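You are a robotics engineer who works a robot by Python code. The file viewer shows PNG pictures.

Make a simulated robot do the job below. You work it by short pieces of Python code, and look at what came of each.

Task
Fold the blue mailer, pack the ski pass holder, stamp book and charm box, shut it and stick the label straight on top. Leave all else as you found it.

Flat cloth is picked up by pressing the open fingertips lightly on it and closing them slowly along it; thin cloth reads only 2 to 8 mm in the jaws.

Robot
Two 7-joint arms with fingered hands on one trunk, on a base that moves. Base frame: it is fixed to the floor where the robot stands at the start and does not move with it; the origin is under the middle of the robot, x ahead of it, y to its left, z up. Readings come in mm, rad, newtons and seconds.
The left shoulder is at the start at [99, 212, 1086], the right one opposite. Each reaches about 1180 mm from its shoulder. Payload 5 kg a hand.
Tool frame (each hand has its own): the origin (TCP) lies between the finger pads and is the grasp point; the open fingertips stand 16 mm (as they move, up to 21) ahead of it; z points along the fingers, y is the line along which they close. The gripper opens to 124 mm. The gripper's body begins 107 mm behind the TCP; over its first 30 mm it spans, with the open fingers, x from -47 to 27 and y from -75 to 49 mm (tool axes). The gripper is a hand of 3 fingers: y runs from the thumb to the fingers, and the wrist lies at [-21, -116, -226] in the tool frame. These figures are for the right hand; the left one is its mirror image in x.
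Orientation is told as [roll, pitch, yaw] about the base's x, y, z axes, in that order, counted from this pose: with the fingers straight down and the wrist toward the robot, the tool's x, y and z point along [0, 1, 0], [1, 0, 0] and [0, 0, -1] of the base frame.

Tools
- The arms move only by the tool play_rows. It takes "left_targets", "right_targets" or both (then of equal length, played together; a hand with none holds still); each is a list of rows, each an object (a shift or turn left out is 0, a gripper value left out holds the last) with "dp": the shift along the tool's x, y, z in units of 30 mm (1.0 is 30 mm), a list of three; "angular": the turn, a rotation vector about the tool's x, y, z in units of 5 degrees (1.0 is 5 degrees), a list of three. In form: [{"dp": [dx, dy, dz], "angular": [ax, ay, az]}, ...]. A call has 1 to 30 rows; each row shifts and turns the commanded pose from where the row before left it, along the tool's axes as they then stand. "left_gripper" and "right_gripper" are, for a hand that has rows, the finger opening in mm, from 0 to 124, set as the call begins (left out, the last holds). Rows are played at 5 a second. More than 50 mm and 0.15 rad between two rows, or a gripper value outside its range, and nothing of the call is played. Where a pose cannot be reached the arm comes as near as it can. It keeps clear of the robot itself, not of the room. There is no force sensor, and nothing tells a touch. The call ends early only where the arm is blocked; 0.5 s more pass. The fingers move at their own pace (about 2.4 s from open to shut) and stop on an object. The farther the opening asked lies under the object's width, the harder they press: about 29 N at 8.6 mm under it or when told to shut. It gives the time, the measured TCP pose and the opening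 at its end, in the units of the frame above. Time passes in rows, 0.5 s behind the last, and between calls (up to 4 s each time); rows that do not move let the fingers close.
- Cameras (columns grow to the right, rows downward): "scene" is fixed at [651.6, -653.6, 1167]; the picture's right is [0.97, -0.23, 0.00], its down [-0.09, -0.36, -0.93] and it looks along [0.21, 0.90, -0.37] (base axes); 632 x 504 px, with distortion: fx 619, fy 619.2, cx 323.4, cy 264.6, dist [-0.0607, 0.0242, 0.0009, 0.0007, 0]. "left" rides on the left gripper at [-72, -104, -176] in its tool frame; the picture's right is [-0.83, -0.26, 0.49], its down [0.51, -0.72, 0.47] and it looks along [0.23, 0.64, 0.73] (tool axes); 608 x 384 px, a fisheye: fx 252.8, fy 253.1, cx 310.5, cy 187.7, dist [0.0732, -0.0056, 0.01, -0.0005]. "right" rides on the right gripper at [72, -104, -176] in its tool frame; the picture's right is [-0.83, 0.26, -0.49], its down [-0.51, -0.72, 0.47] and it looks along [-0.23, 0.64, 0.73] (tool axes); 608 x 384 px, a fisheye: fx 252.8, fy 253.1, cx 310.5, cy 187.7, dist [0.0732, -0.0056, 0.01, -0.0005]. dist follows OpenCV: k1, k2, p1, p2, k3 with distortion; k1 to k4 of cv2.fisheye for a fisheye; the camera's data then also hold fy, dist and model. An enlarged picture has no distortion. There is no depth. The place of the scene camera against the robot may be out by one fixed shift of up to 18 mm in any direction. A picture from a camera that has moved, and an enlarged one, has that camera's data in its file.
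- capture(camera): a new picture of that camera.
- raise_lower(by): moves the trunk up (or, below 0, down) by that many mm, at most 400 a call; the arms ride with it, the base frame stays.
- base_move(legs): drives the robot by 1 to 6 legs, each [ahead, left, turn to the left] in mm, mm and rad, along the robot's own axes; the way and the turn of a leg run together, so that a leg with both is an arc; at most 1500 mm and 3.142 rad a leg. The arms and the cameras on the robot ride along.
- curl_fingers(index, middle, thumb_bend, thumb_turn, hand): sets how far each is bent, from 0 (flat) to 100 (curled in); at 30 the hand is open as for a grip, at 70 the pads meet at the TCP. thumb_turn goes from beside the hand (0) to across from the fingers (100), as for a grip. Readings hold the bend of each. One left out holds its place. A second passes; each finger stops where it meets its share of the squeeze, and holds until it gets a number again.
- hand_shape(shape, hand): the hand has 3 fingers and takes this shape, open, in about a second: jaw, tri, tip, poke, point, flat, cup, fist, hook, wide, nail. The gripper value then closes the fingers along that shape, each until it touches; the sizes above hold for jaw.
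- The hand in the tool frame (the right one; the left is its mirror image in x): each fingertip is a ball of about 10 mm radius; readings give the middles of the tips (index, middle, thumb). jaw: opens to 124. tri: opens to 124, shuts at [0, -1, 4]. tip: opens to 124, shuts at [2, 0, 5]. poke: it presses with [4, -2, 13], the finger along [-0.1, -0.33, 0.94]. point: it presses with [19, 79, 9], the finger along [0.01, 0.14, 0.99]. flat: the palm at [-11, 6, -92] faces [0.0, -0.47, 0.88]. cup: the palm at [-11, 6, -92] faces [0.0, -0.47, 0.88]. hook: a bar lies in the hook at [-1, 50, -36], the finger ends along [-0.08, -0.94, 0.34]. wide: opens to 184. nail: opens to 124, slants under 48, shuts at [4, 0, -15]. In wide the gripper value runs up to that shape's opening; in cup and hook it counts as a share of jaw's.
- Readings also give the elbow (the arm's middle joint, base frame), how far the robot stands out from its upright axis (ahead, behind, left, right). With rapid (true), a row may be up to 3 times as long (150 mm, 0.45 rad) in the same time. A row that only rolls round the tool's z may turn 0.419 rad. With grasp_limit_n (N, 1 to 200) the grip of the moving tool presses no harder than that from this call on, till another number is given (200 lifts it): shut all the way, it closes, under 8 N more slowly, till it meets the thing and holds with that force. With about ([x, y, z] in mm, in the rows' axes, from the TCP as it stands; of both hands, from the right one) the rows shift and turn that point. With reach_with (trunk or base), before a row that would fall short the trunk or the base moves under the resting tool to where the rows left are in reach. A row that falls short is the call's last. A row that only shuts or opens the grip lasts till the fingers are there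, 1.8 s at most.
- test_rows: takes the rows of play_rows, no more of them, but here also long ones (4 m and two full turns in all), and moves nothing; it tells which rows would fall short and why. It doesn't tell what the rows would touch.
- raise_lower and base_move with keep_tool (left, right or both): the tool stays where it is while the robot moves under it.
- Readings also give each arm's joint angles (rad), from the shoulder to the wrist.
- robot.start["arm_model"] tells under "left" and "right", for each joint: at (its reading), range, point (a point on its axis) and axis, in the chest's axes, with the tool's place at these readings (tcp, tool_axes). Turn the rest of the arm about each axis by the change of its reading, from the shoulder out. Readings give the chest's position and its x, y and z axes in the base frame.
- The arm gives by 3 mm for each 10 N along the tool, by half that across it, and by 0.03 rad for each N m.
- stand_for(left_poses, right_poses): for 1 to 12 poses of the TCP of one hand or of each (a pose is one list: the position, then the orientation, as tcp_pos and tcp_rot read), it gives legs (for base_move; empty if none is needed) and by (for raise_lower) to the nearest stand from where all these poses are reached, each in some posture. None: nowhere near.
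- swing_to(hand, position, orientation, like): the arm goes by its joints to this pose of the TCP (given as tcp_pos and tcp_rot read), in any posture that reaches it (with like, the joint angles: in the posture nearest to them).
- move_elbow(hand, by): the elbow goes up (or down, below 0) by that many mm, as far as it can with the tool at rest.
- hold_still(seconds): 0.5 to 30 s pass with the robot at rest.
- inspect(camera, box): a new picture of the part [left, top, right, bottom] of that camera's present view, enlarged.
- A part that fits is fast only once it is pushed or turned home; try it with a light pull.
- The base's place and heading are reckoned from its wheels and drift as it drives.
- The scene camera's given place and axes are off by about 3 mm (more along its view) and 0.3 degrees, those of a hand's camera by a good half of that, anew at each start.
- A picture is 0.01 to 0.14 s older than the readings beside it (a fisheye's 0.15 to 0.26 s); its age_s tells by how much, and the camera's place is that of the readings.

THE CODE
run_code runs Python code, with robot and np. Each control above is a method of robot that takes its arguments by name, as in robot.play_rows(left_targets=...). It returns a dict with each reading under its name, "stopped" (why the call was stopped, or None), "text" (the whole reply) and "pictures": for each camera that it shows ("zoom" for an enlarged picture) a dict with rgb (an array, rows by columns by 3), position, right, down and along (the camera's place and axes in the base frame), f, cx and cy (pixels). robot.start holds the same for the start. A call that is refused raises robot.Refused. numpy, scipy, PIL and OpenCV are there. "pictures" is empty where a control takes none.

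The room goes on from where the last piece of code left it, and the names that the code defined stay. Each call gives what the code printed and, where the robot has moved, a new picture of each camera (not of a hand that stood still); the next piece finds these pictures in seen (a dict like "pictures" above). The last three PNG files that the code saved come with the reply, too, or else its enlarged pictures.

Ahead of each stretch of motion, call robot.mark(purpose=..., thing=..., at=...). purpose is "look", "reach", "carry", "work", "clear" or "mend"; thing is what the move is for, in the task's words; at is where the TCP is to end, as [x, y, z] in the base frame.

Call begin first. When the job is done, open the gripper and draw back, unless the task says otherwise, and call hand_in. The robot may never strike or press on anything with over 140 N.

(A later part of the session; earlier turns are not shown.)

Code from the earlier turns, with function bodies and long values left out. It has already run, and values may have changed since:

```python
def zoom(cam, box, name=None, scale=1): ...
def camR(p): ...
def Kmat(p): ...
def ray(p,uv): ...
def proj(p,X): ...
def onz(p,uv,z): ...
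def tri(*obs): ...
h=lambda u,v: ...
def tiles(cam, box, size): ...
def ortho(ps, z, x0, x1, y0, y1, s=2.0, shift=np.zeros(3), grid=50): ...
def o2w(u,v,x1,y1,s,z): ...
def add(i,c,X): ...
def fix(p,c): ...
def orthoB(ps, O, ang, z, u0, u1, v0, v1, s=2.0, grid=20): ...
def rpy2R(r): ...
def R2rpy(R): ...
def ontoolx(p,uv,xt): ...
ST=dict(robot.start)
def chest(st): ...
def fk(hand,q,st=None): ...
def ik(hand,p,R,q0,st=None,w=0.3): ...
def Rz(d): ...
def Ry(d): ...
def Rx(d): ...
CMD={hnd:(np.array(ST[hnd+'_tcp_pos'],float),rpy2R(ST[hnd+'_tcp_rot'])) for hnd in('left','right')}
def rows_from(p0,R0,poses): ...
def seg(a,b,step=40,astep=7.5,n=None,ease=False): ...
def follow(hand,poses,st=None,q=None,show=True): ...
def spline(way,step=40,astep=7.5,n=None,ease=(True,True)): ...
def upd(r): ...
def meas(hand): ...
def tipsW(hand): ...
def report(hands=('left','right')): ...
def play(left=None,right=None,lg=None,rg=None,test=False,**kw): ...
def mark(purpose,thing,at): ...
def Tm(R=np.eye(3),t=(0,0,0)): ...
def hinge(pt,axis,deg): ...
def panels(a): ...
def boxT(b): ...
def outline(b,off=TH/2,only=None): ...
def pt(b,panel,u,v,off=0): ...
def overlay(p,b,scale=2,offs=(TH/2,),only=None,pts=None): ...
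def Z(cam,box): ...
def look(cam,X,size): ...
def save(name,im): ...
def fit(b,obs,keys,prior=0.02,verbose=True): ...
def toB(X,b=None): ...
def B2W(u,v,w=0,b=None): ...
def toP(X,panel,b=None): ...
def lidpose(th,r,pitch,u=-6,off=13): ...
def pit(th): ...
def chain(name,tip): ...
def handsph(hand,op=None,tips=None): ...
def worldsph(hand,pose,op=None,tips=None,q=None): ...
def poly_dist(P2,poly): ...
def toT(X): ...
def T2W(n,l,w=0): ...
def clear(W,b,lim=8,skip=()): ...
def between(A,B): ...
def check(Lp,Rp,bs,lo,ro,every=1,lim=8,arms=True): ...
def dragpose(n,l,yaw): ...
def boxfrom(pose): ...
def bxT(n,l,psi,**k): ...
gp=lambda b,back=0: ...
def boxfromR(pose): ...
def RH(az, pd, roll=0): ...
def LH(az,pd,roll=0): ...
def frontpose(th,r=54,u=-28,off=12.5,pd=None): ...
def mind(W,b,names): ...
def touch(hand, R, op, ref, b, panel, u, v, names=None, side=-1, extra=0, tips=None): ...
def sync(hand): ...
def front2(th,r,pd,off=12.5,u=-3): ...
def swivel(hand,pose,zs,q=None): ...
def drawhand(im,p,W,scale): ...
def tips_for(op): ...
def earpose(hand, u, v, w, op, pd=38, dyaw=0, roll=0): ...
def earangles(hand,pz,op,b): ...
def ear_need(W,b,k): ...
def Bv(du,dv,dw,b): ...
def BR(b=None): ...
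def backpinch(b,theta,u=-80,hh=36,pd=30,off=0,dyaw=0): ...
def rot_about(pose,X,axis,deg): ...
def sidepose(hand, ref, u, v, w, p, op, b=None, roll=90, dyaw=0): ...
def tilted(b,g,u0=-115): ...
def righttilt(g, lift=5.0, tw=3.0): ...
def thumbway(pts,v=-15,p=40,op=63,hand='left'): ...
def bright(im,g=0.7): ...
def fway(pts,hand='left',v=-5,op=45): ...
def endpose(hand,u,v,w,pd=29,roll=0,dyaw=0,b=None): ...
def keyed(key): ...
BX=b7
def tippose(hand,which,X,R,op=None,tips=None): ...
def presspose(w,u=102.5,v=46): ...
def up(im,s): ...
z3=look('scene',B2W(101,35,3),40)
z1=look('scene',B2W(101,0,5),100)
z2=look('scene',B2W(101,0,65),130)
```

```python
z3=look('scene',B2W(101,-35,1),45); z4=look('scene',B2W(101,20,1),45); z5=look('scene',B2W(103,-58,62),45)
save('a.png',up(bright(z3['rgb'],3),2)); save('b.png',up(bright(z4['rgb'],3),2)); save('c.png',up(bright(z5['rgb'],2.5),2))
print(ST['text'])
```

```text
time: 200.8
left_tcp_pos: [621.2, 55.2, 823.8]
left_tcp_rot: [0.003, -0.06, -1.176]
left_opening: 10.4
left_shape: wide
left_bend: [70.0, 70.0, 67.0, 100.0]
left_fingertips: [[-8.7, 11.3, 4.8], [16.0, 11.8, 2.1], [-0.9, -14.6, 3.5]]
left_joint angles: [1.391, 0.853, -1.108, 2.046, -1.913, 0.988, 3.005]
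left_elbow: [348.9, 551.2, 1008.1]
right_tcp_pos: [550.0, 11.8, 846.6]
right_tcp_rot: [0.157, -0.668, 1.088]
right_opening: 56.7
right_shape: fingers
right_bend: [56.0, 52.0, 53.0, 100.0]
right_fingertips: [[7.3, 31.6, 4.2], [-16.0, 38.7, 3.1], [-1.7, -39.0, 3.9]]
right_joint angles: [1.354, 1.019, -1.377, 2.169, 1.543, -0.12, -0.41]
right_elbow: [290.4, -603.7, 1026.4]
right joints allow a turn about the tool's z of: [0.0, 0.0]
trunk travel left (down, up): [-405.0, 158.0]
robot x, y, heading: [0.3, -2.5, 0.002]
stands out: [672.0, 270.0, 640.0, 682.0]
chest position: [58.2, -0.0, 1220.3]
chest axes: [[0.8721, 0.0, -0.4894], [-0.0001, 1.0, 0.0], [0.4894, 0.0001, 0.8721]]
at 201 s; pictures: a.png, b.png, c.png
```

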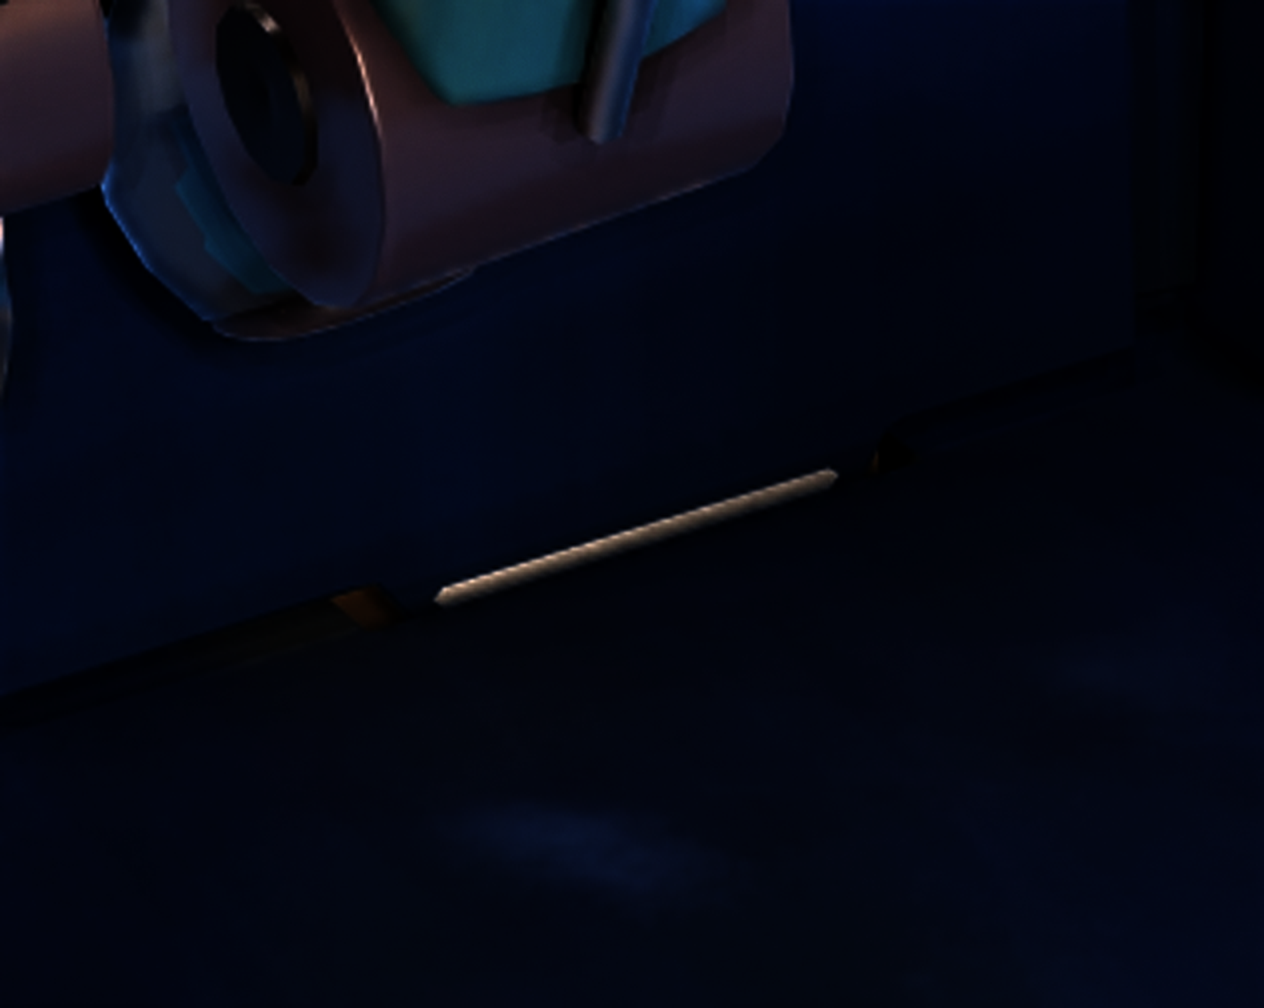

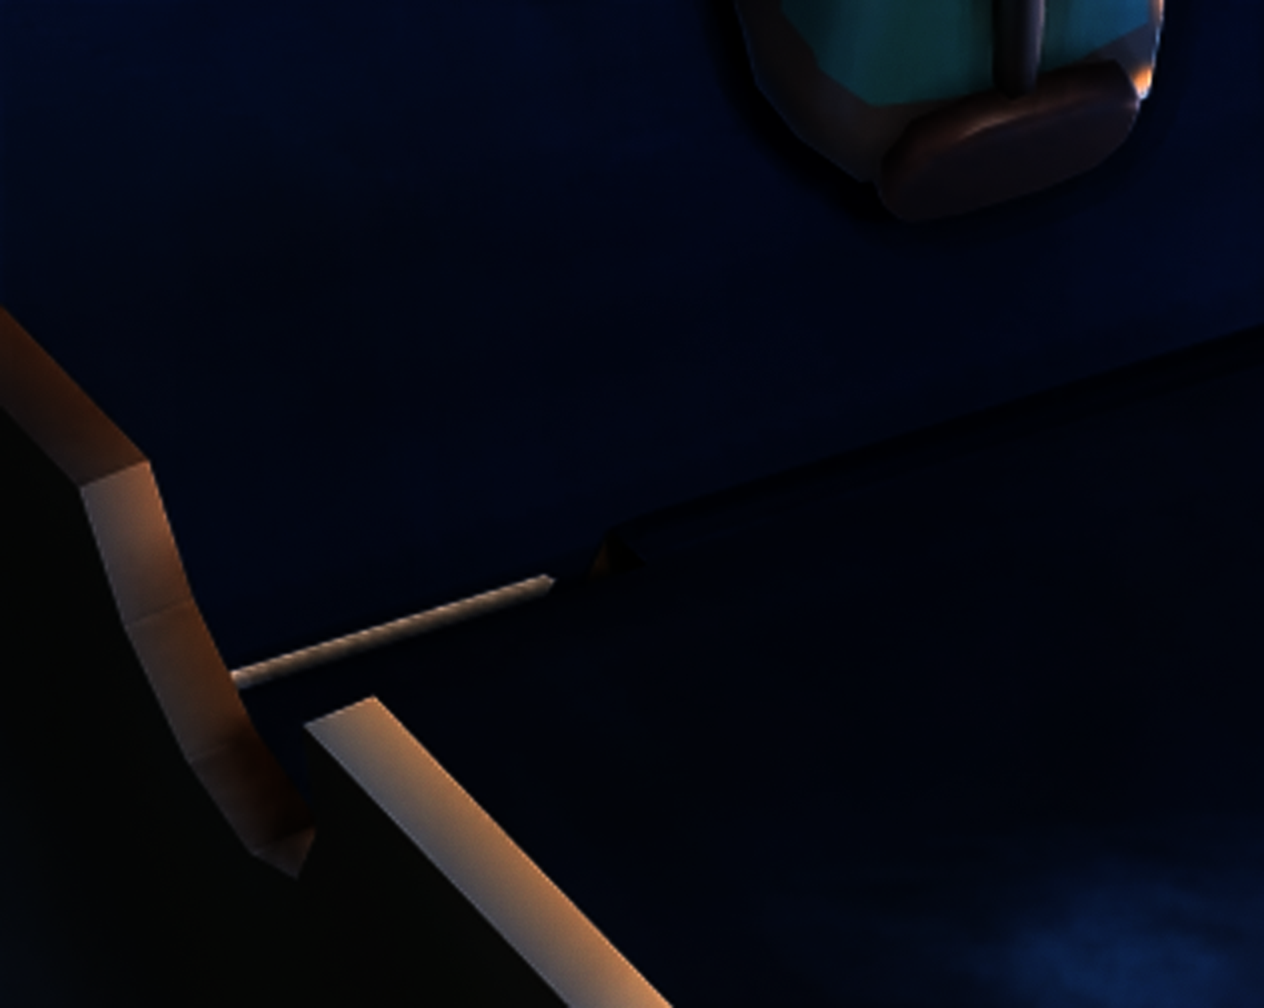

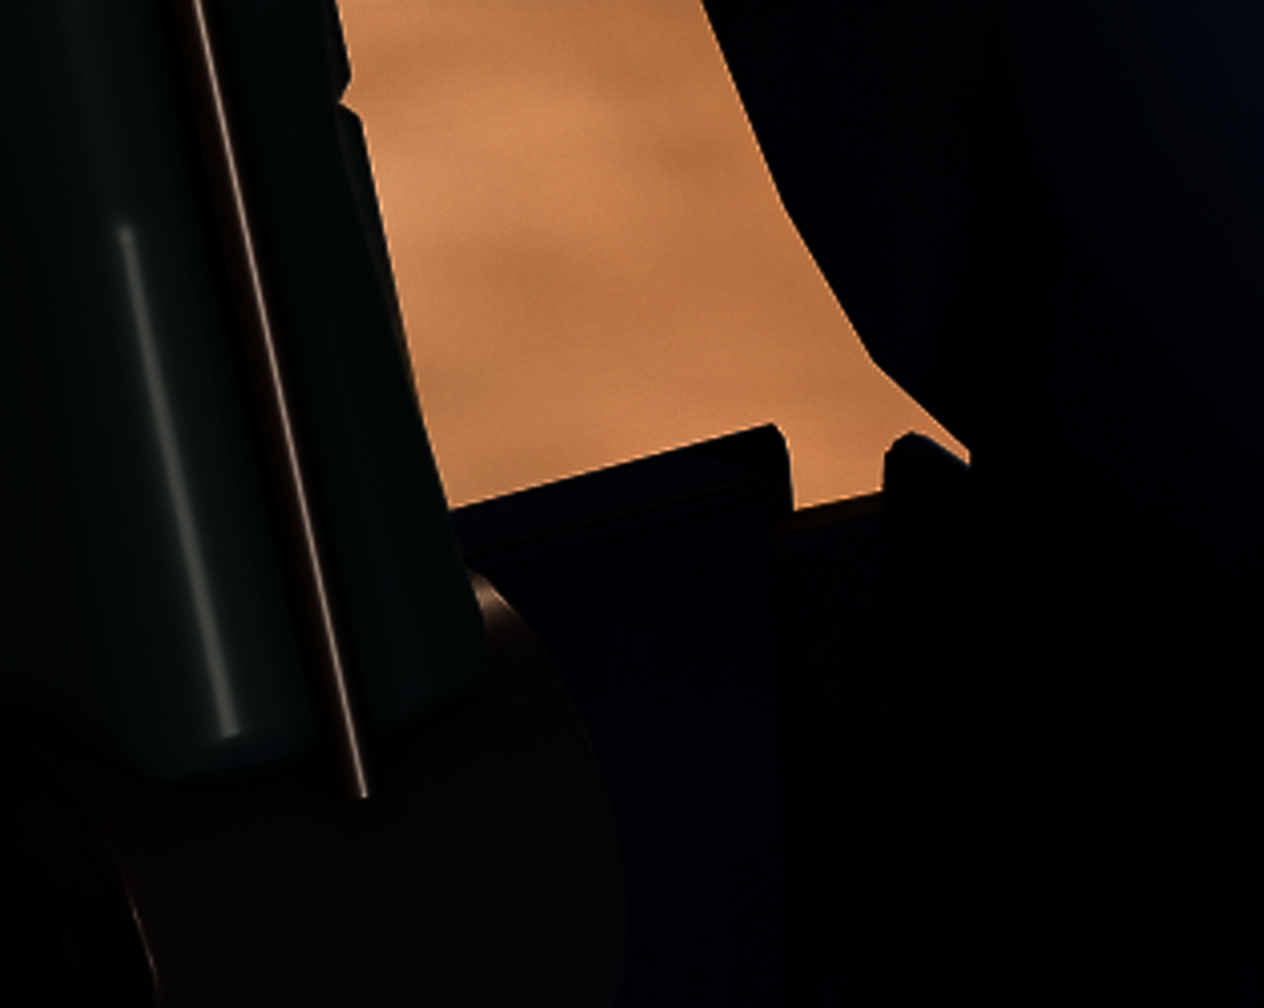

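```python
mark('work','blue mailer: press the left inner wall down into its slots',CMD['left'][0])
r=play(left=[CMD['left']]*4,lg=0,grasp_limit_n=4)
report()
print(toB(tipsW('right')[1],BX), [toB(x,BX) for x in tipsW('left')])
z1=look('scene',B2W(101,0,5),100); z3=look('scene',B2W(101,-35,1),45); z2=look('scene',B2W(101,0,65),130)
save('a.png',up(bright(z1['rgb'],2.2),2)); save('b.png',up(bright(z3['rgb'],3),2)); save('c.png',up(bright(z2['rgb'],1.8),2))
```

```text
left tcp [620.4  55.  822.2] err [-0.3 -0.3  1.5] roterr [-0.2 -0.1 -0. ] open 11.1 wide bend [70.0, 68.0, 66.0, 100.0] 
   tips [[-7.6, 11.4, 4.7], [16.3, 13.2, 4.8], [0.4, -16.4, 3.2]] elbow [351.3, 548.8, 1004.2] q [1.389, 0.853, -1.11, 2.044, -1.915, 0.986, 3.005]
right tcp [548.7  10.5 846.9] err [-0.2 -0.2 10.4] roterr [ 1.1 -1.3 -0.5] open 56.7 fingers bend [56.0, 50.0, 53.0, 100.0] 
   tips [[7.3, 31.6, 4.2], [-12.9, 38.7, 6.0], [-1.7, -39.0, 3.9]] elbow [287.7, -599.4, 1026.8] q [1.356, 1.019, -1.377, 2.171, 1.543, -0.12, -0.408]
t 202.1 stopped None chest [58.2, -0.4, 1220.3]
[[105.   48.2  74.9]] [array([[93.6,  7.1, 28.3]]), array([[ 91.9, -16.8,  28.4]]), array([[121.5,  -0.8,  28.3]])]
at 202 s; pictures: scene, a.png, b.png, c.png
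```

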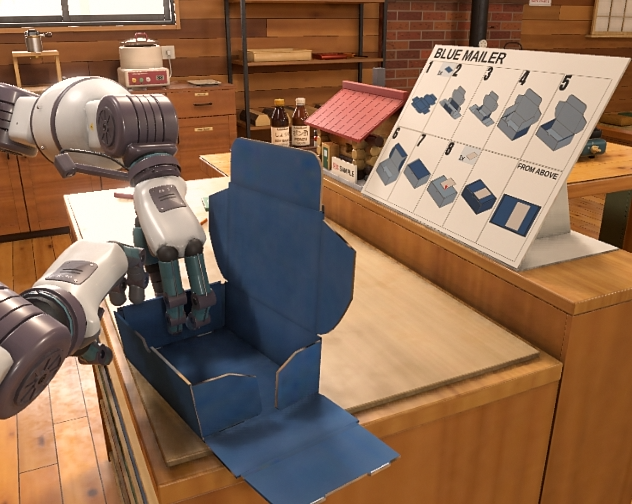

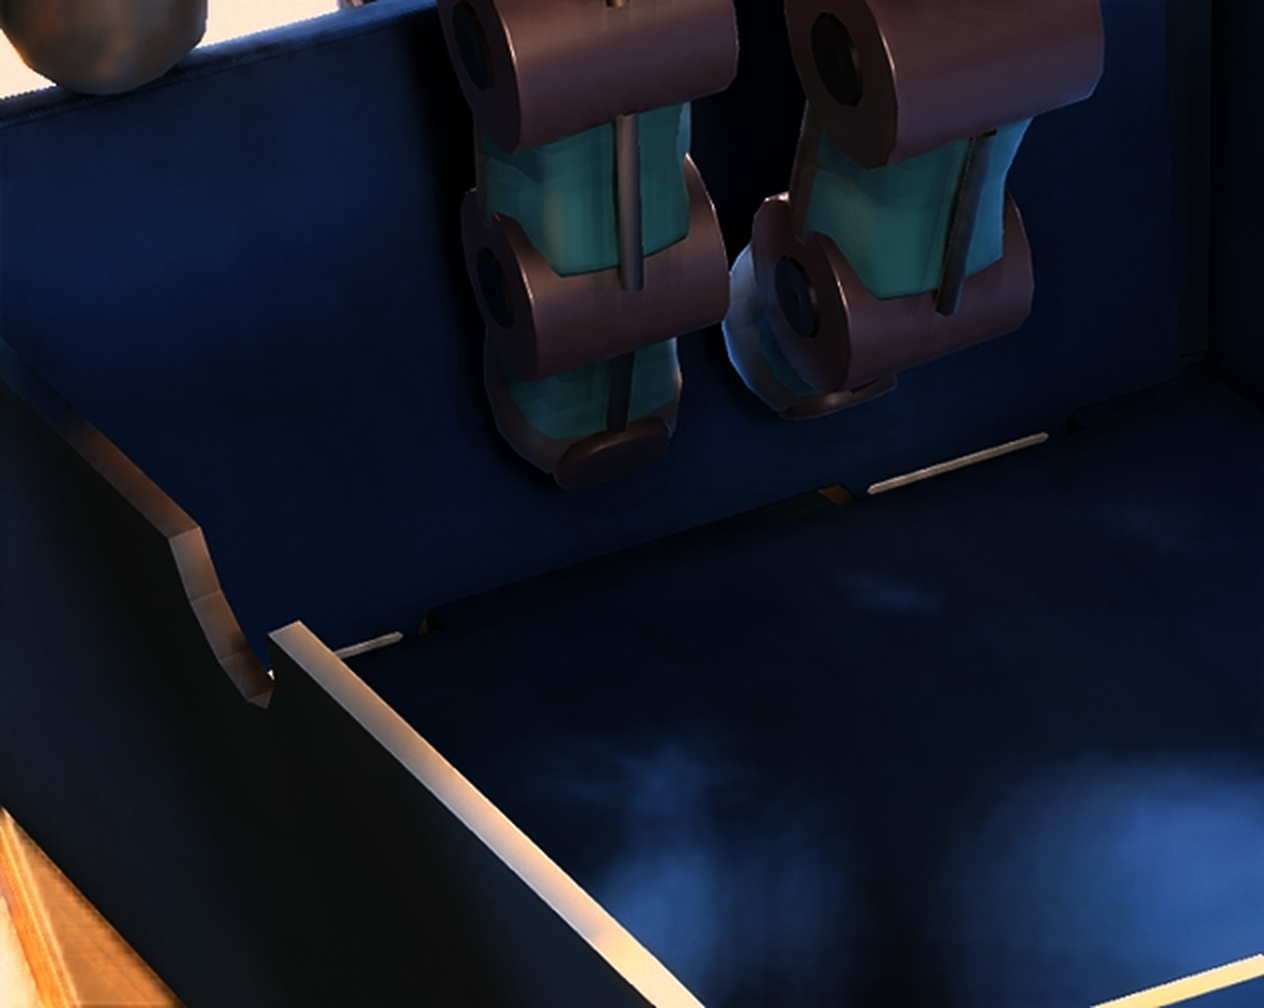

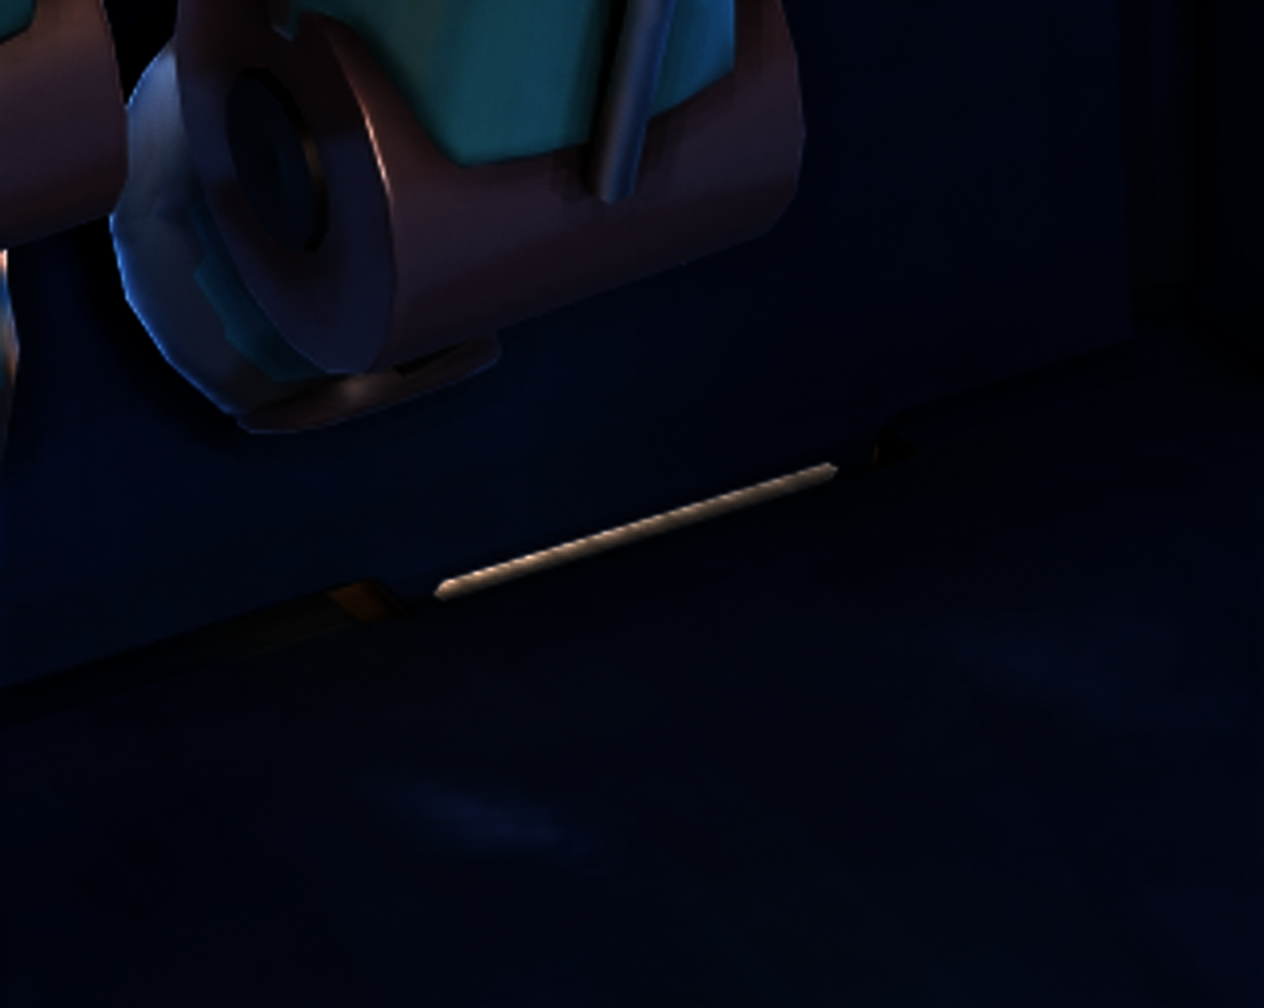

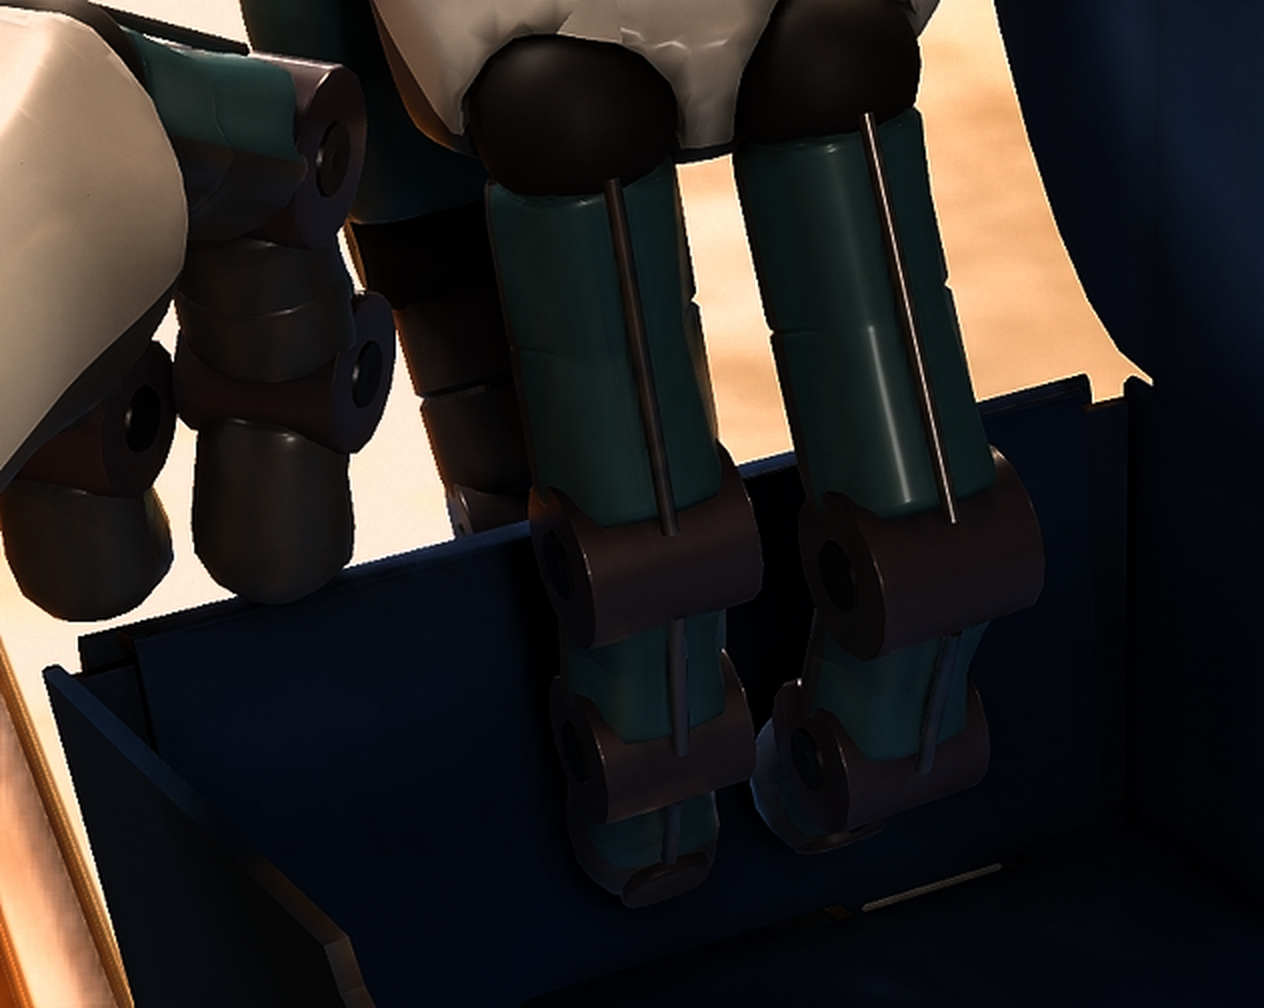

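```python
mark('work','blue mailer: check that the left tabs hold',presspose(80,101)[0])
r=play(right=[presspose(66,102),presspose(71,101.5),presspose(76,101),presspose(80,101)])
report()
print(toB(tipsW('right')[1],BX), [toB(x,BX) for x in tipsW('left')])
z1=look('scene',B2W(101,0,5),100); z3=look('scene',B2W(101,-35,1),45); z2=look('scene',B2W(101,0,65),130)
save('a.png',up(bright(z1['rgb'],2.2),2)); save('b.png',up(bright(z3['rgb'],3),2)); save('c.png',up(bright(z2['rgb'],1.8),2))
```

```text
left tcp [620.9  55.7 820.3] err [ 0.2  0.4 -0.4] roterr [-0.3 -0.1 -0. ] open 11.2 wide bend [69.0, 68.0, 66.0, 100.0] 
   tips [[-7.5, 12.8, 4.9], [16.3, 13.2, 4.8], [0.2, -14.8, 3.6]] elbow [351.3, 548.8, 1004.2] q [1.388, 0.852, -1.11, 2.044, -1.916, 0.984, 3.005]
right tcp [549.9   8.  855.7] err [ 0.4 -1.3  1.2] roterr [-0.1 -0.1 -0.2] open 56.7 fingers bend [56.0, 52.0, 53.0, 100.0] 
   tips [[7.3, 31.6, 4.2], [-15.0, 37.7, 5.0], [-1.7, -39.0, 3.9]] elbow [293.5, -601.1, 1033.8] q [1.368, 1.028, -1.36, 2.187, 1.484, -0.162, -0.314]
t 203.5 stopped None chest [60.5, 0.2, 1219.4]
[[100.1  47.1  82.5]] [array([[92.7,  6.3, 26.4]]), array([[ 92.4, -17.5,  26.5]]), array([[120.3,  -1.3,  26. ]])]
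at 203 s; pictures: scene, right, a.png, b.png, c.png
```

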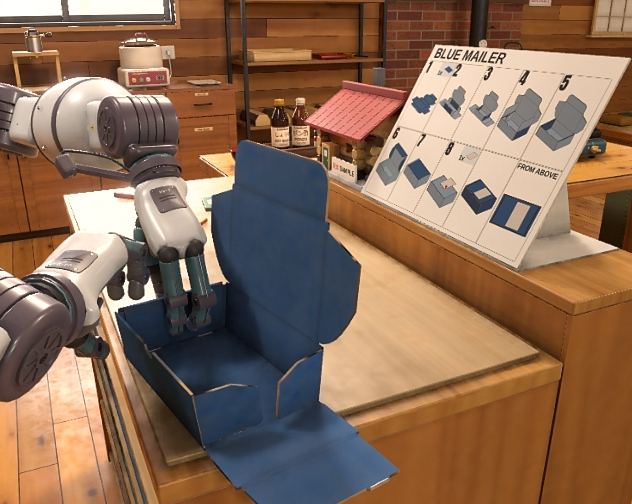

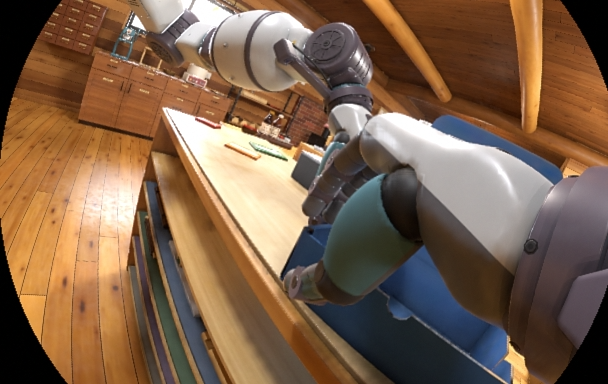

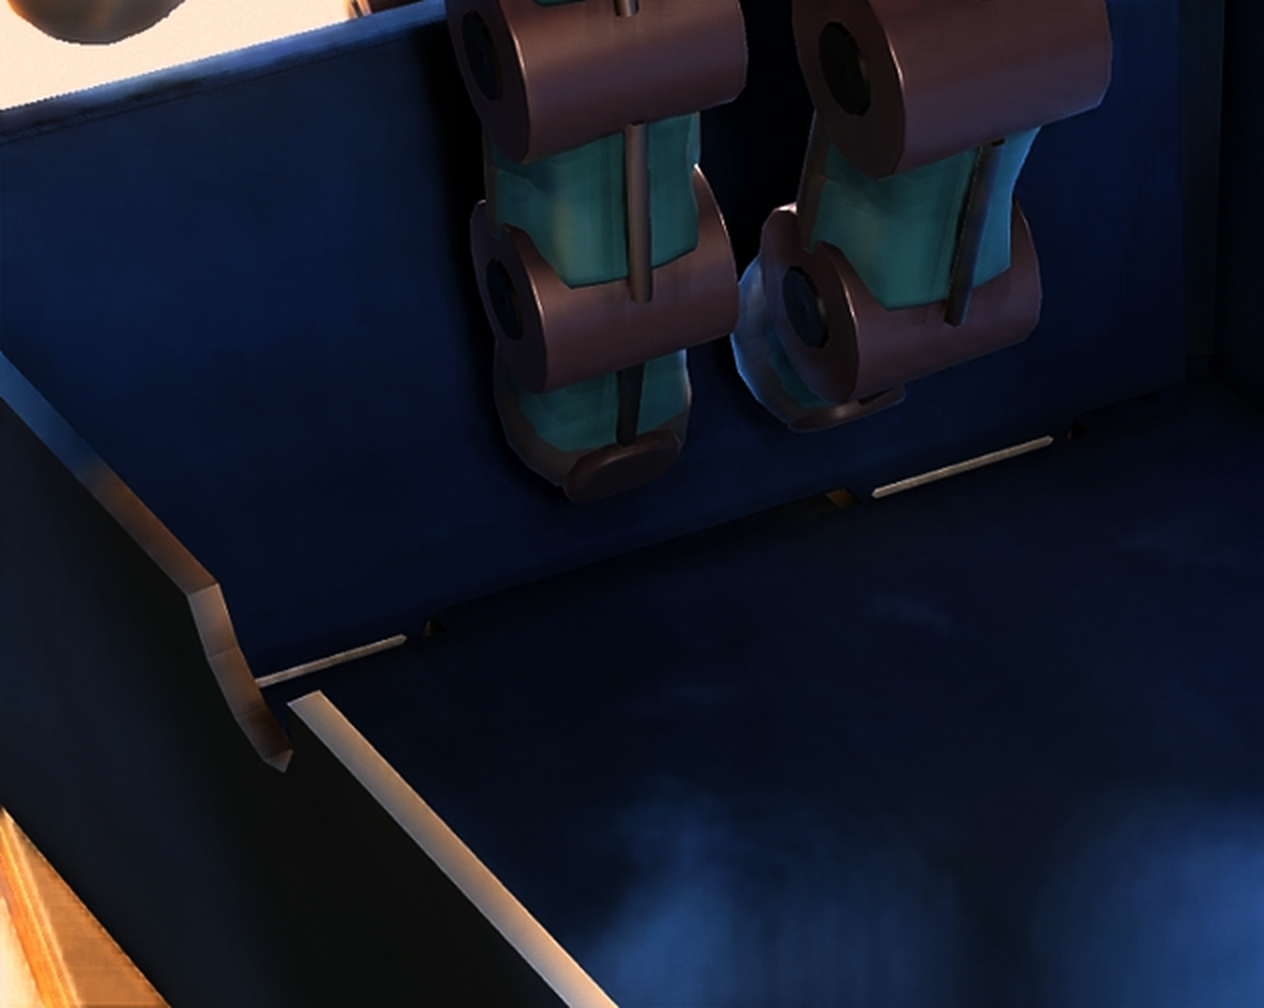

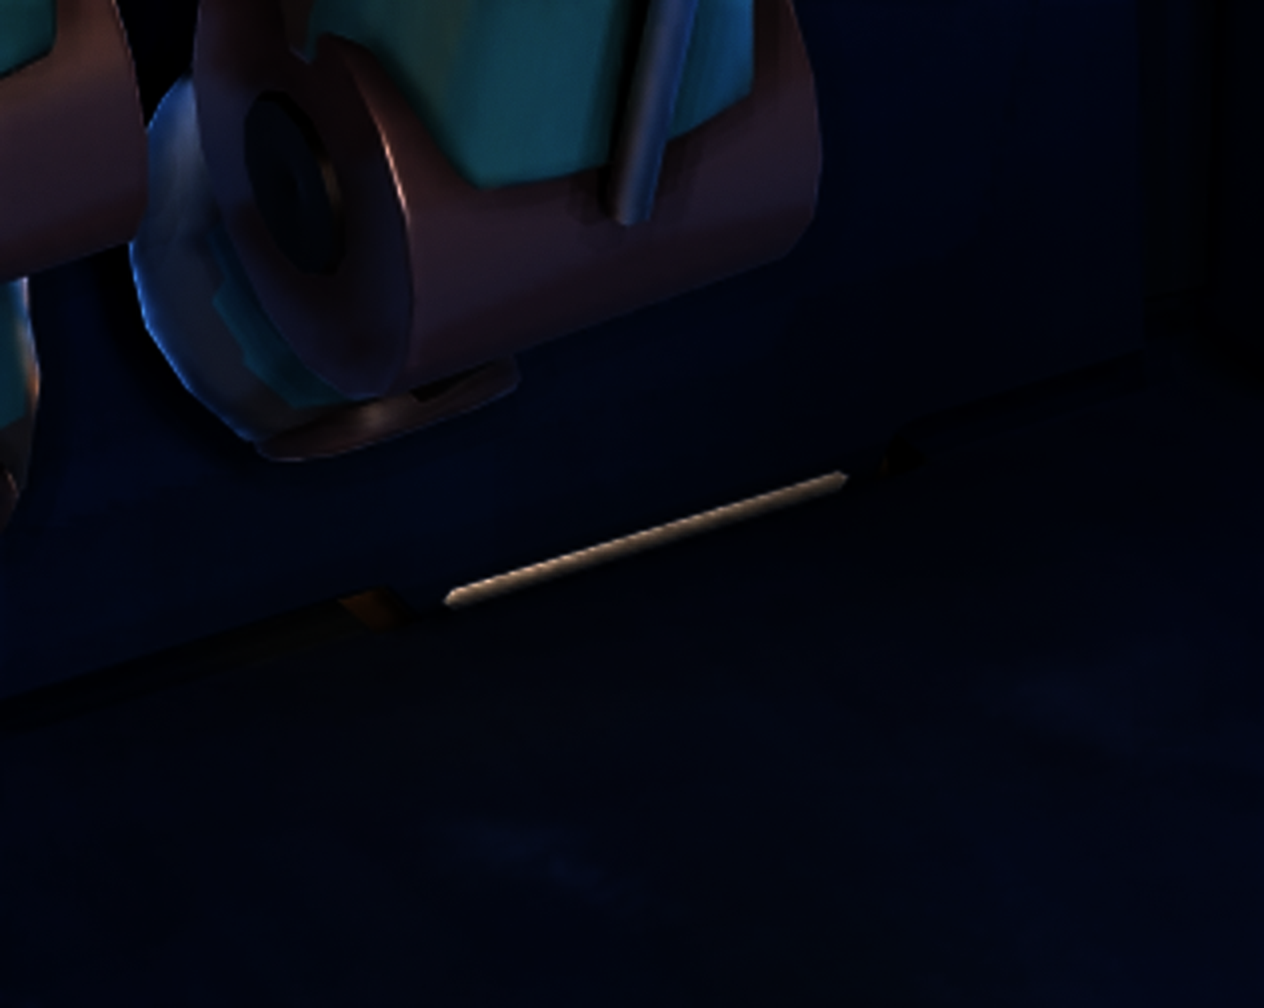

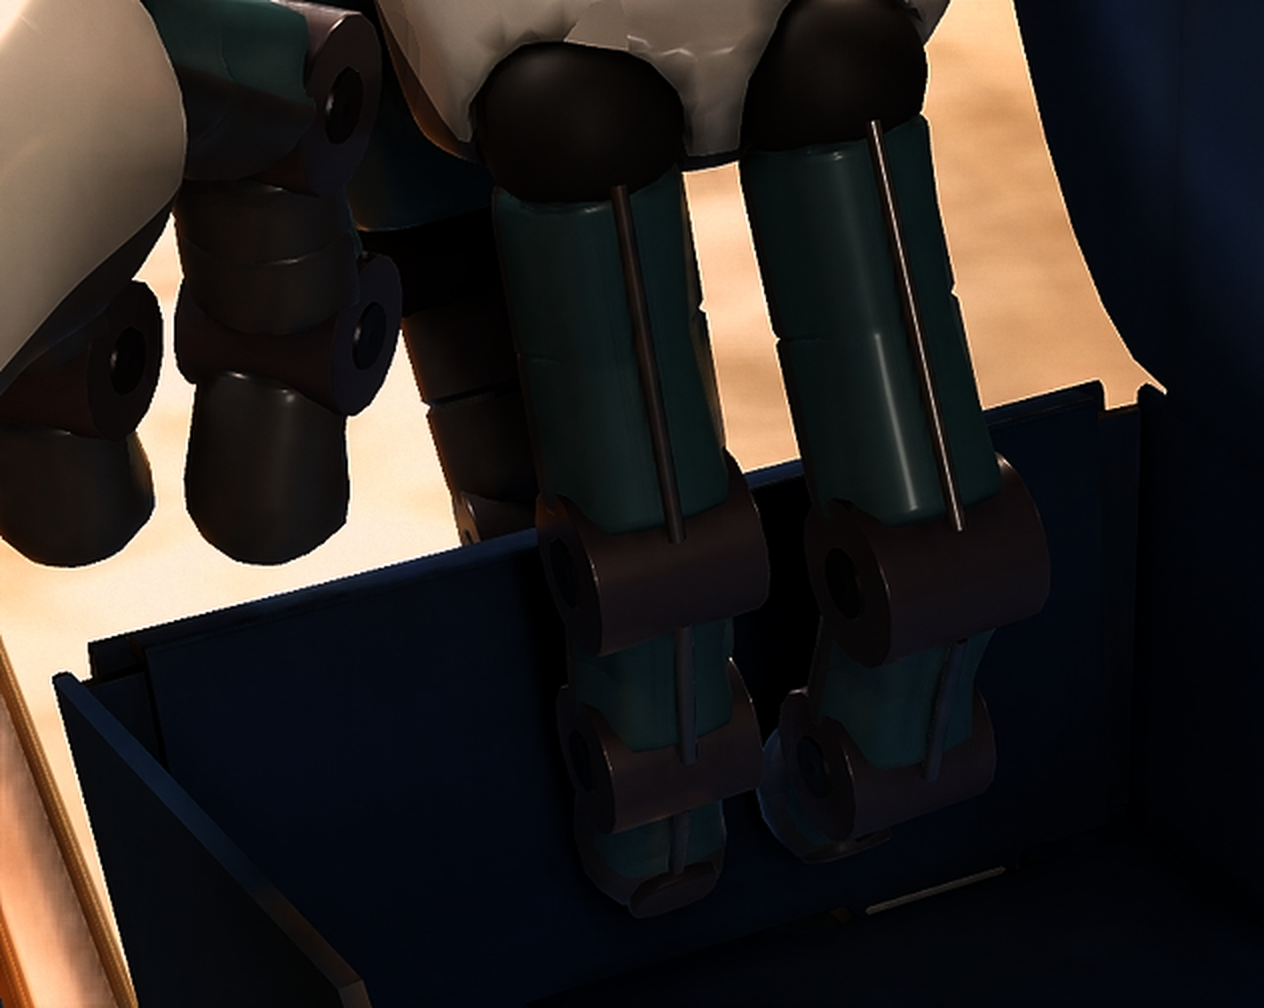

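```python
mark('work','blue mailer: check that the left tabs hold',CMD['left'][0])
r=play(left=[CMD['left']]*3,lg=20)
report(('left',))
print([toB(x,BX) for x in tipsW('left')])
z1=look('scene',B2W(101,0,5),100); z3=look('scene',B2W(101,-35,1),45); z2=look('scene',B2W(101,0,65),130)
save('a.png',up(bright(z1['rgb'],2.2),2)); save('b.png',up(bright(z3['rgb'],3),2)); save('c.png',up(bright(z2['rgb'],1.8),2))
```

```text
left tcp [621.3  55.  819.9] err [ 0.6 -0.3 -0.8] roterr [-0.2 -0.2 -0. ] open 21.6 wide bend [64.0, 64.0, 63.0, 100.0] 
   tips [[-7.6, 19.4, 5.2], [15.6, 18.7, 4.1], [0.5, -19.9, 3.0]] elbow [351.3, 548.8, 1004.2] q [1.388, 0.852, -1.11, 2.044, -1.916, 0.984, 3.005]
t 205.0 stopped None chest [60.8, 0.3, 1219.4]
[array([[85.3,  6.3, 26. ]]), array([[ 86.1, -16.9,  27.1]]), array([[124.7,  -1.7,  26. ]])]
at 205 s; pictures: scene, left, a.png, b.png, c.png
```

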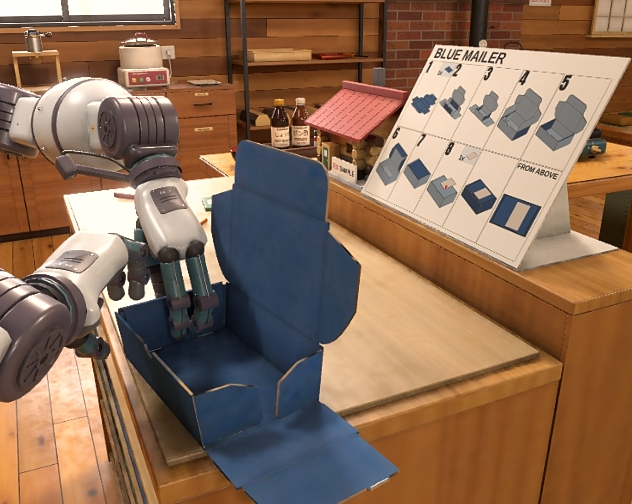

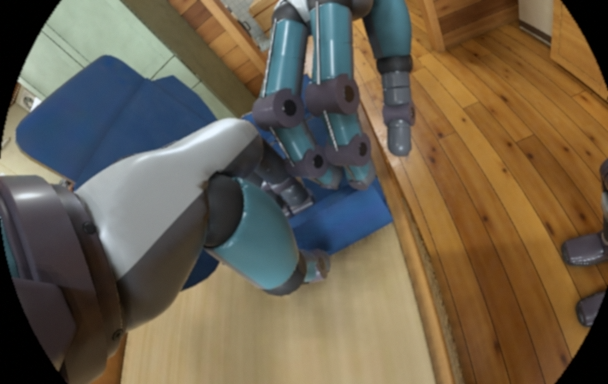

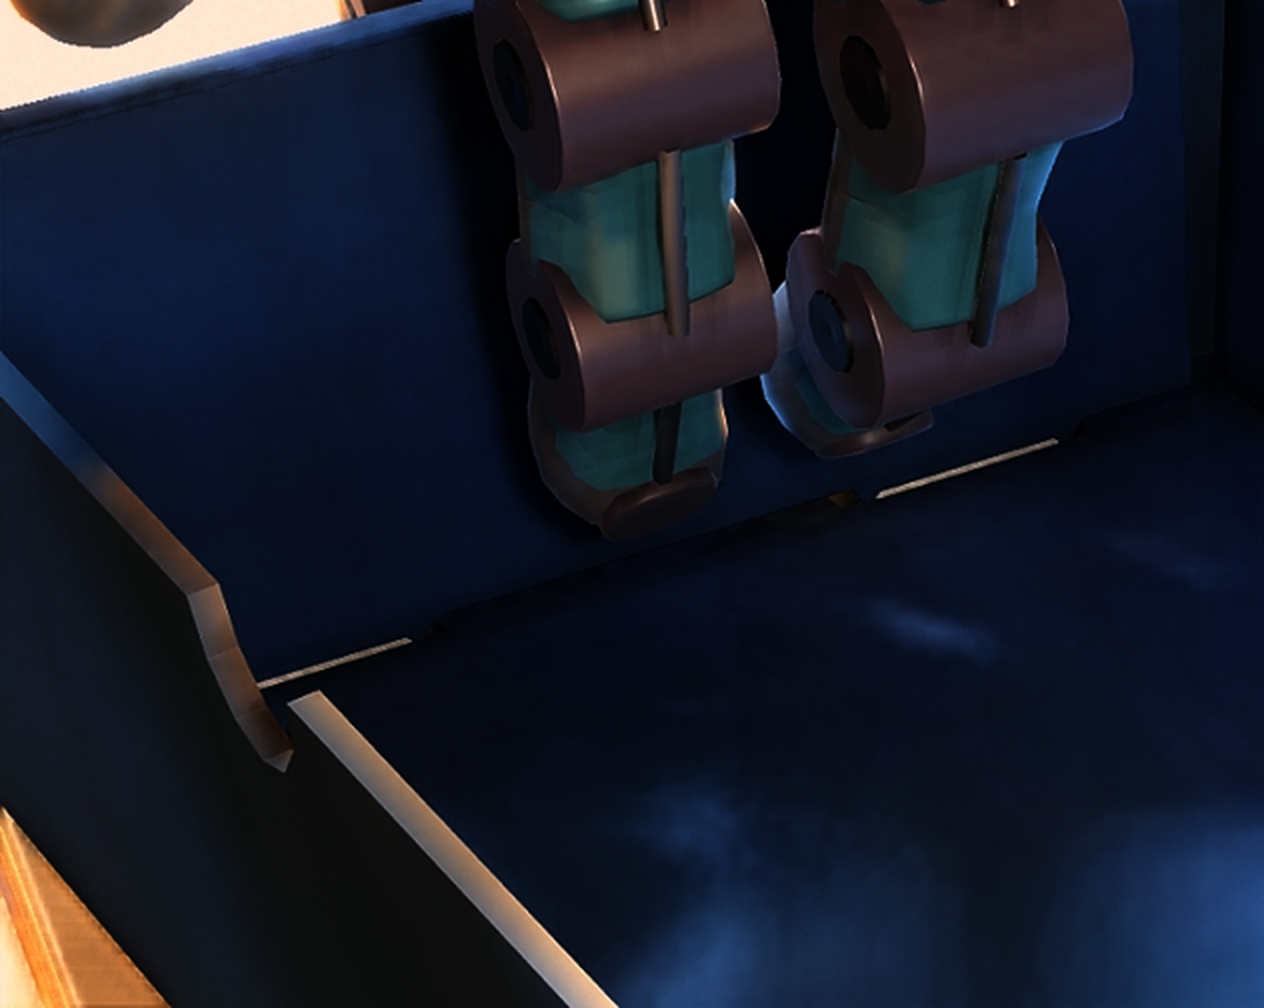

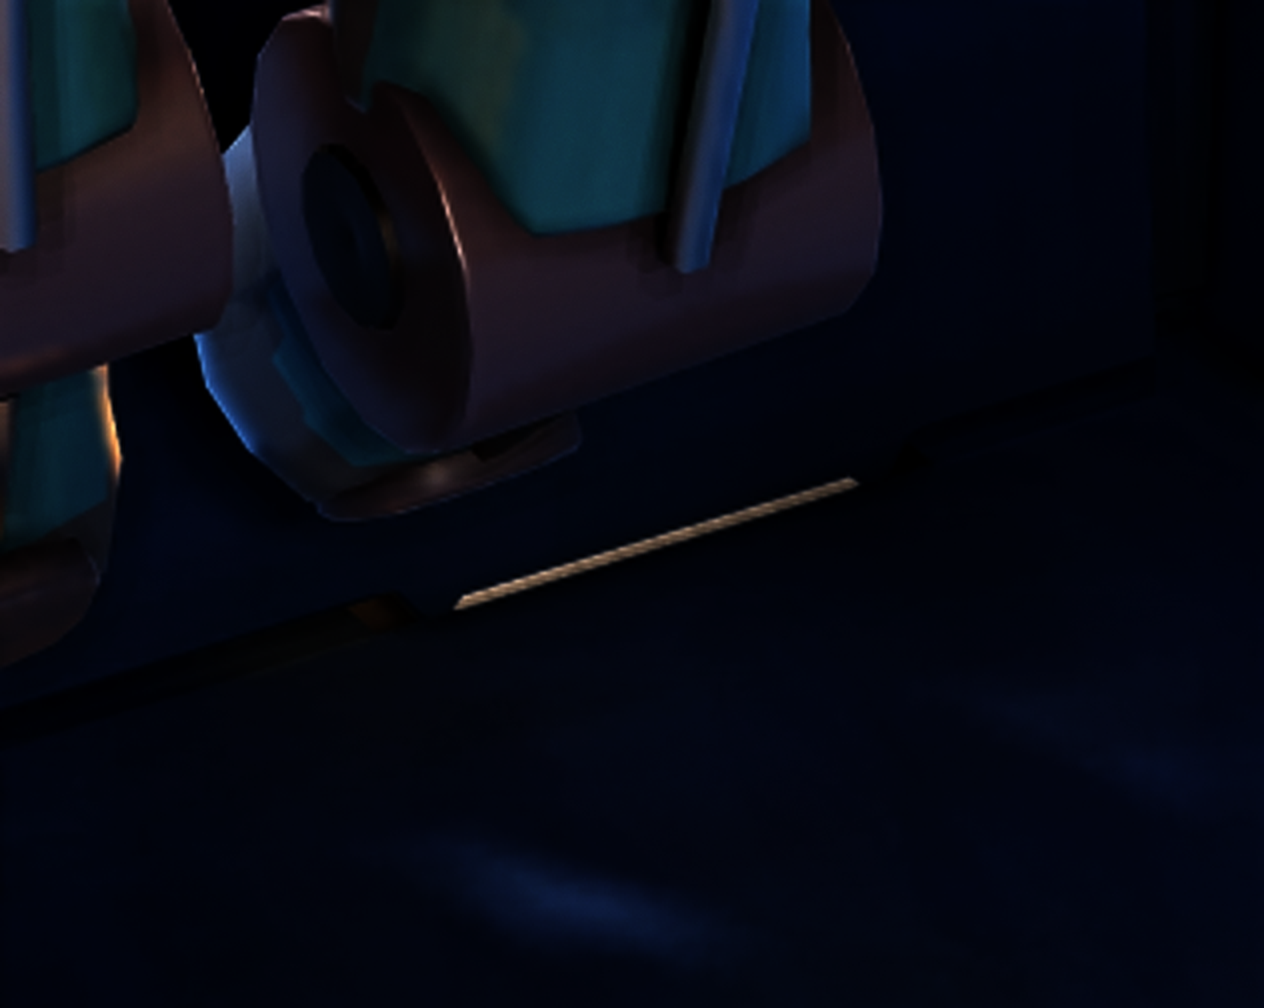

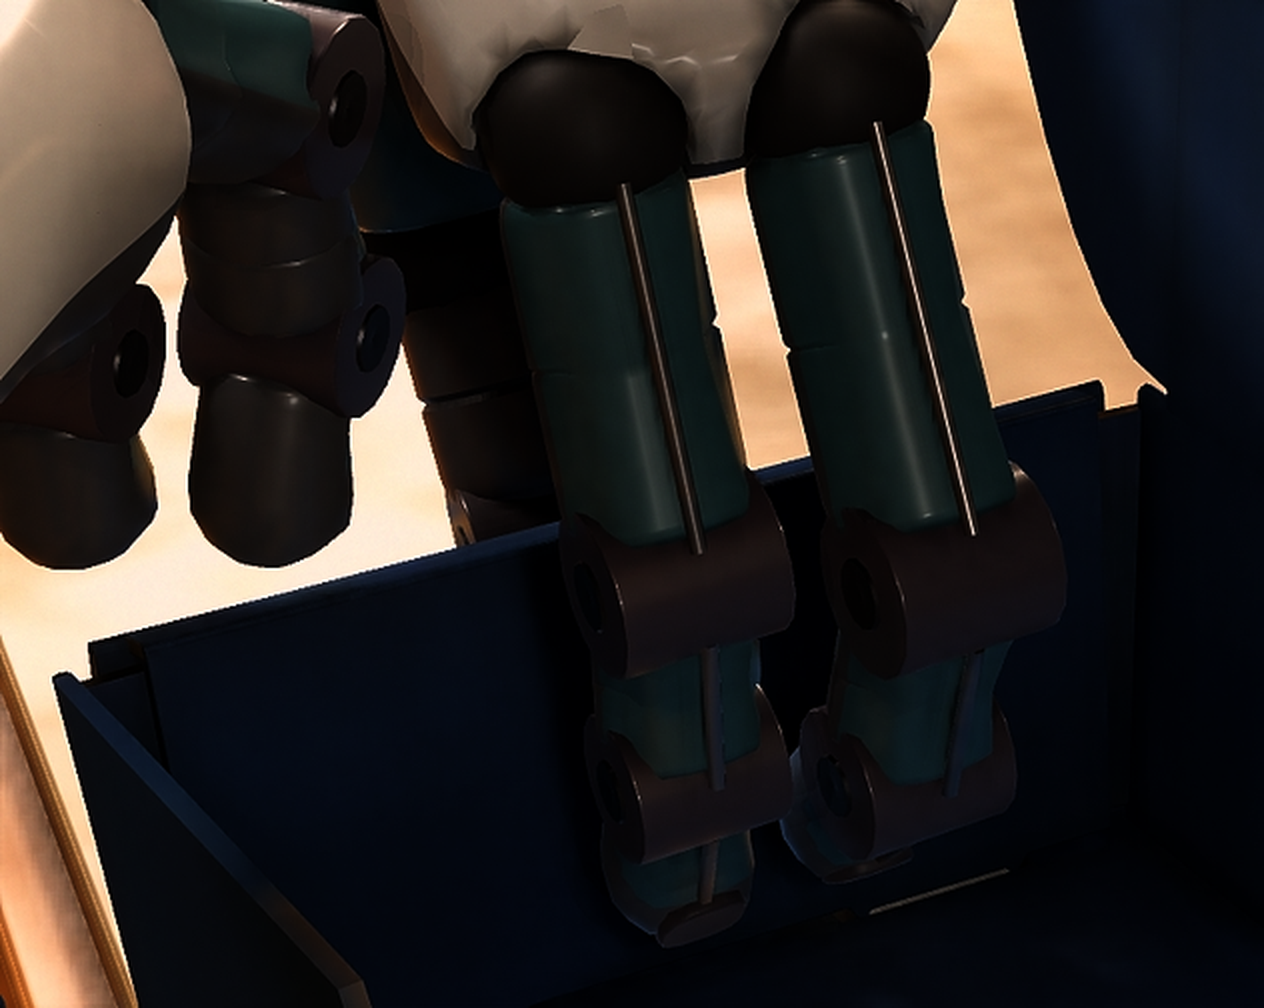

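```python
z1=look('right',B2W(103,62,60),50); z2=look('scene',B2W(103,62,60),36); z3=look('left',B2W(103,60,60),60)
save('a.png',up(bright(z1['rgb'],2.0),2)); save('b.png',up(bright(z2['rgb'],2.5),2)); save('c.png',up(bright(z3['rgb'],1.2),2))
for z in (z1,z2,z3):
    print(z['position'], toB(z['position'],BX), z['rgb'].shape)
    print([ (2*proj(z,B2W(*q))[0]).round() for q in [(108,62,62),(102,62,62),(102,62,63),(102,56,62)]])
```

```text
[ 422.7 -141.7  941.6] [[ -1.1 257.4 151.8]] (608, 608, 3)
[array([573., 529.]), array([654., 596.]), array([662., 579.]), array([718., 587.])]
[ 644.2 -654.2 1166.2] [[-559.4  248.2  376.4]] (504, 632, 3)
[array([603., 438.]), array([654., 492.]), array([651., 469.]), array([804., 453.])]
[510.4 132.8 990.3] [[219.2  71.5 200.5]] (608, 608, 3)
[array([671., 657.]), array([614., 551.]), array([604., 537.]), array([480., 630.])]
at 205 s; pictures: a.png, b.png, c.png
```

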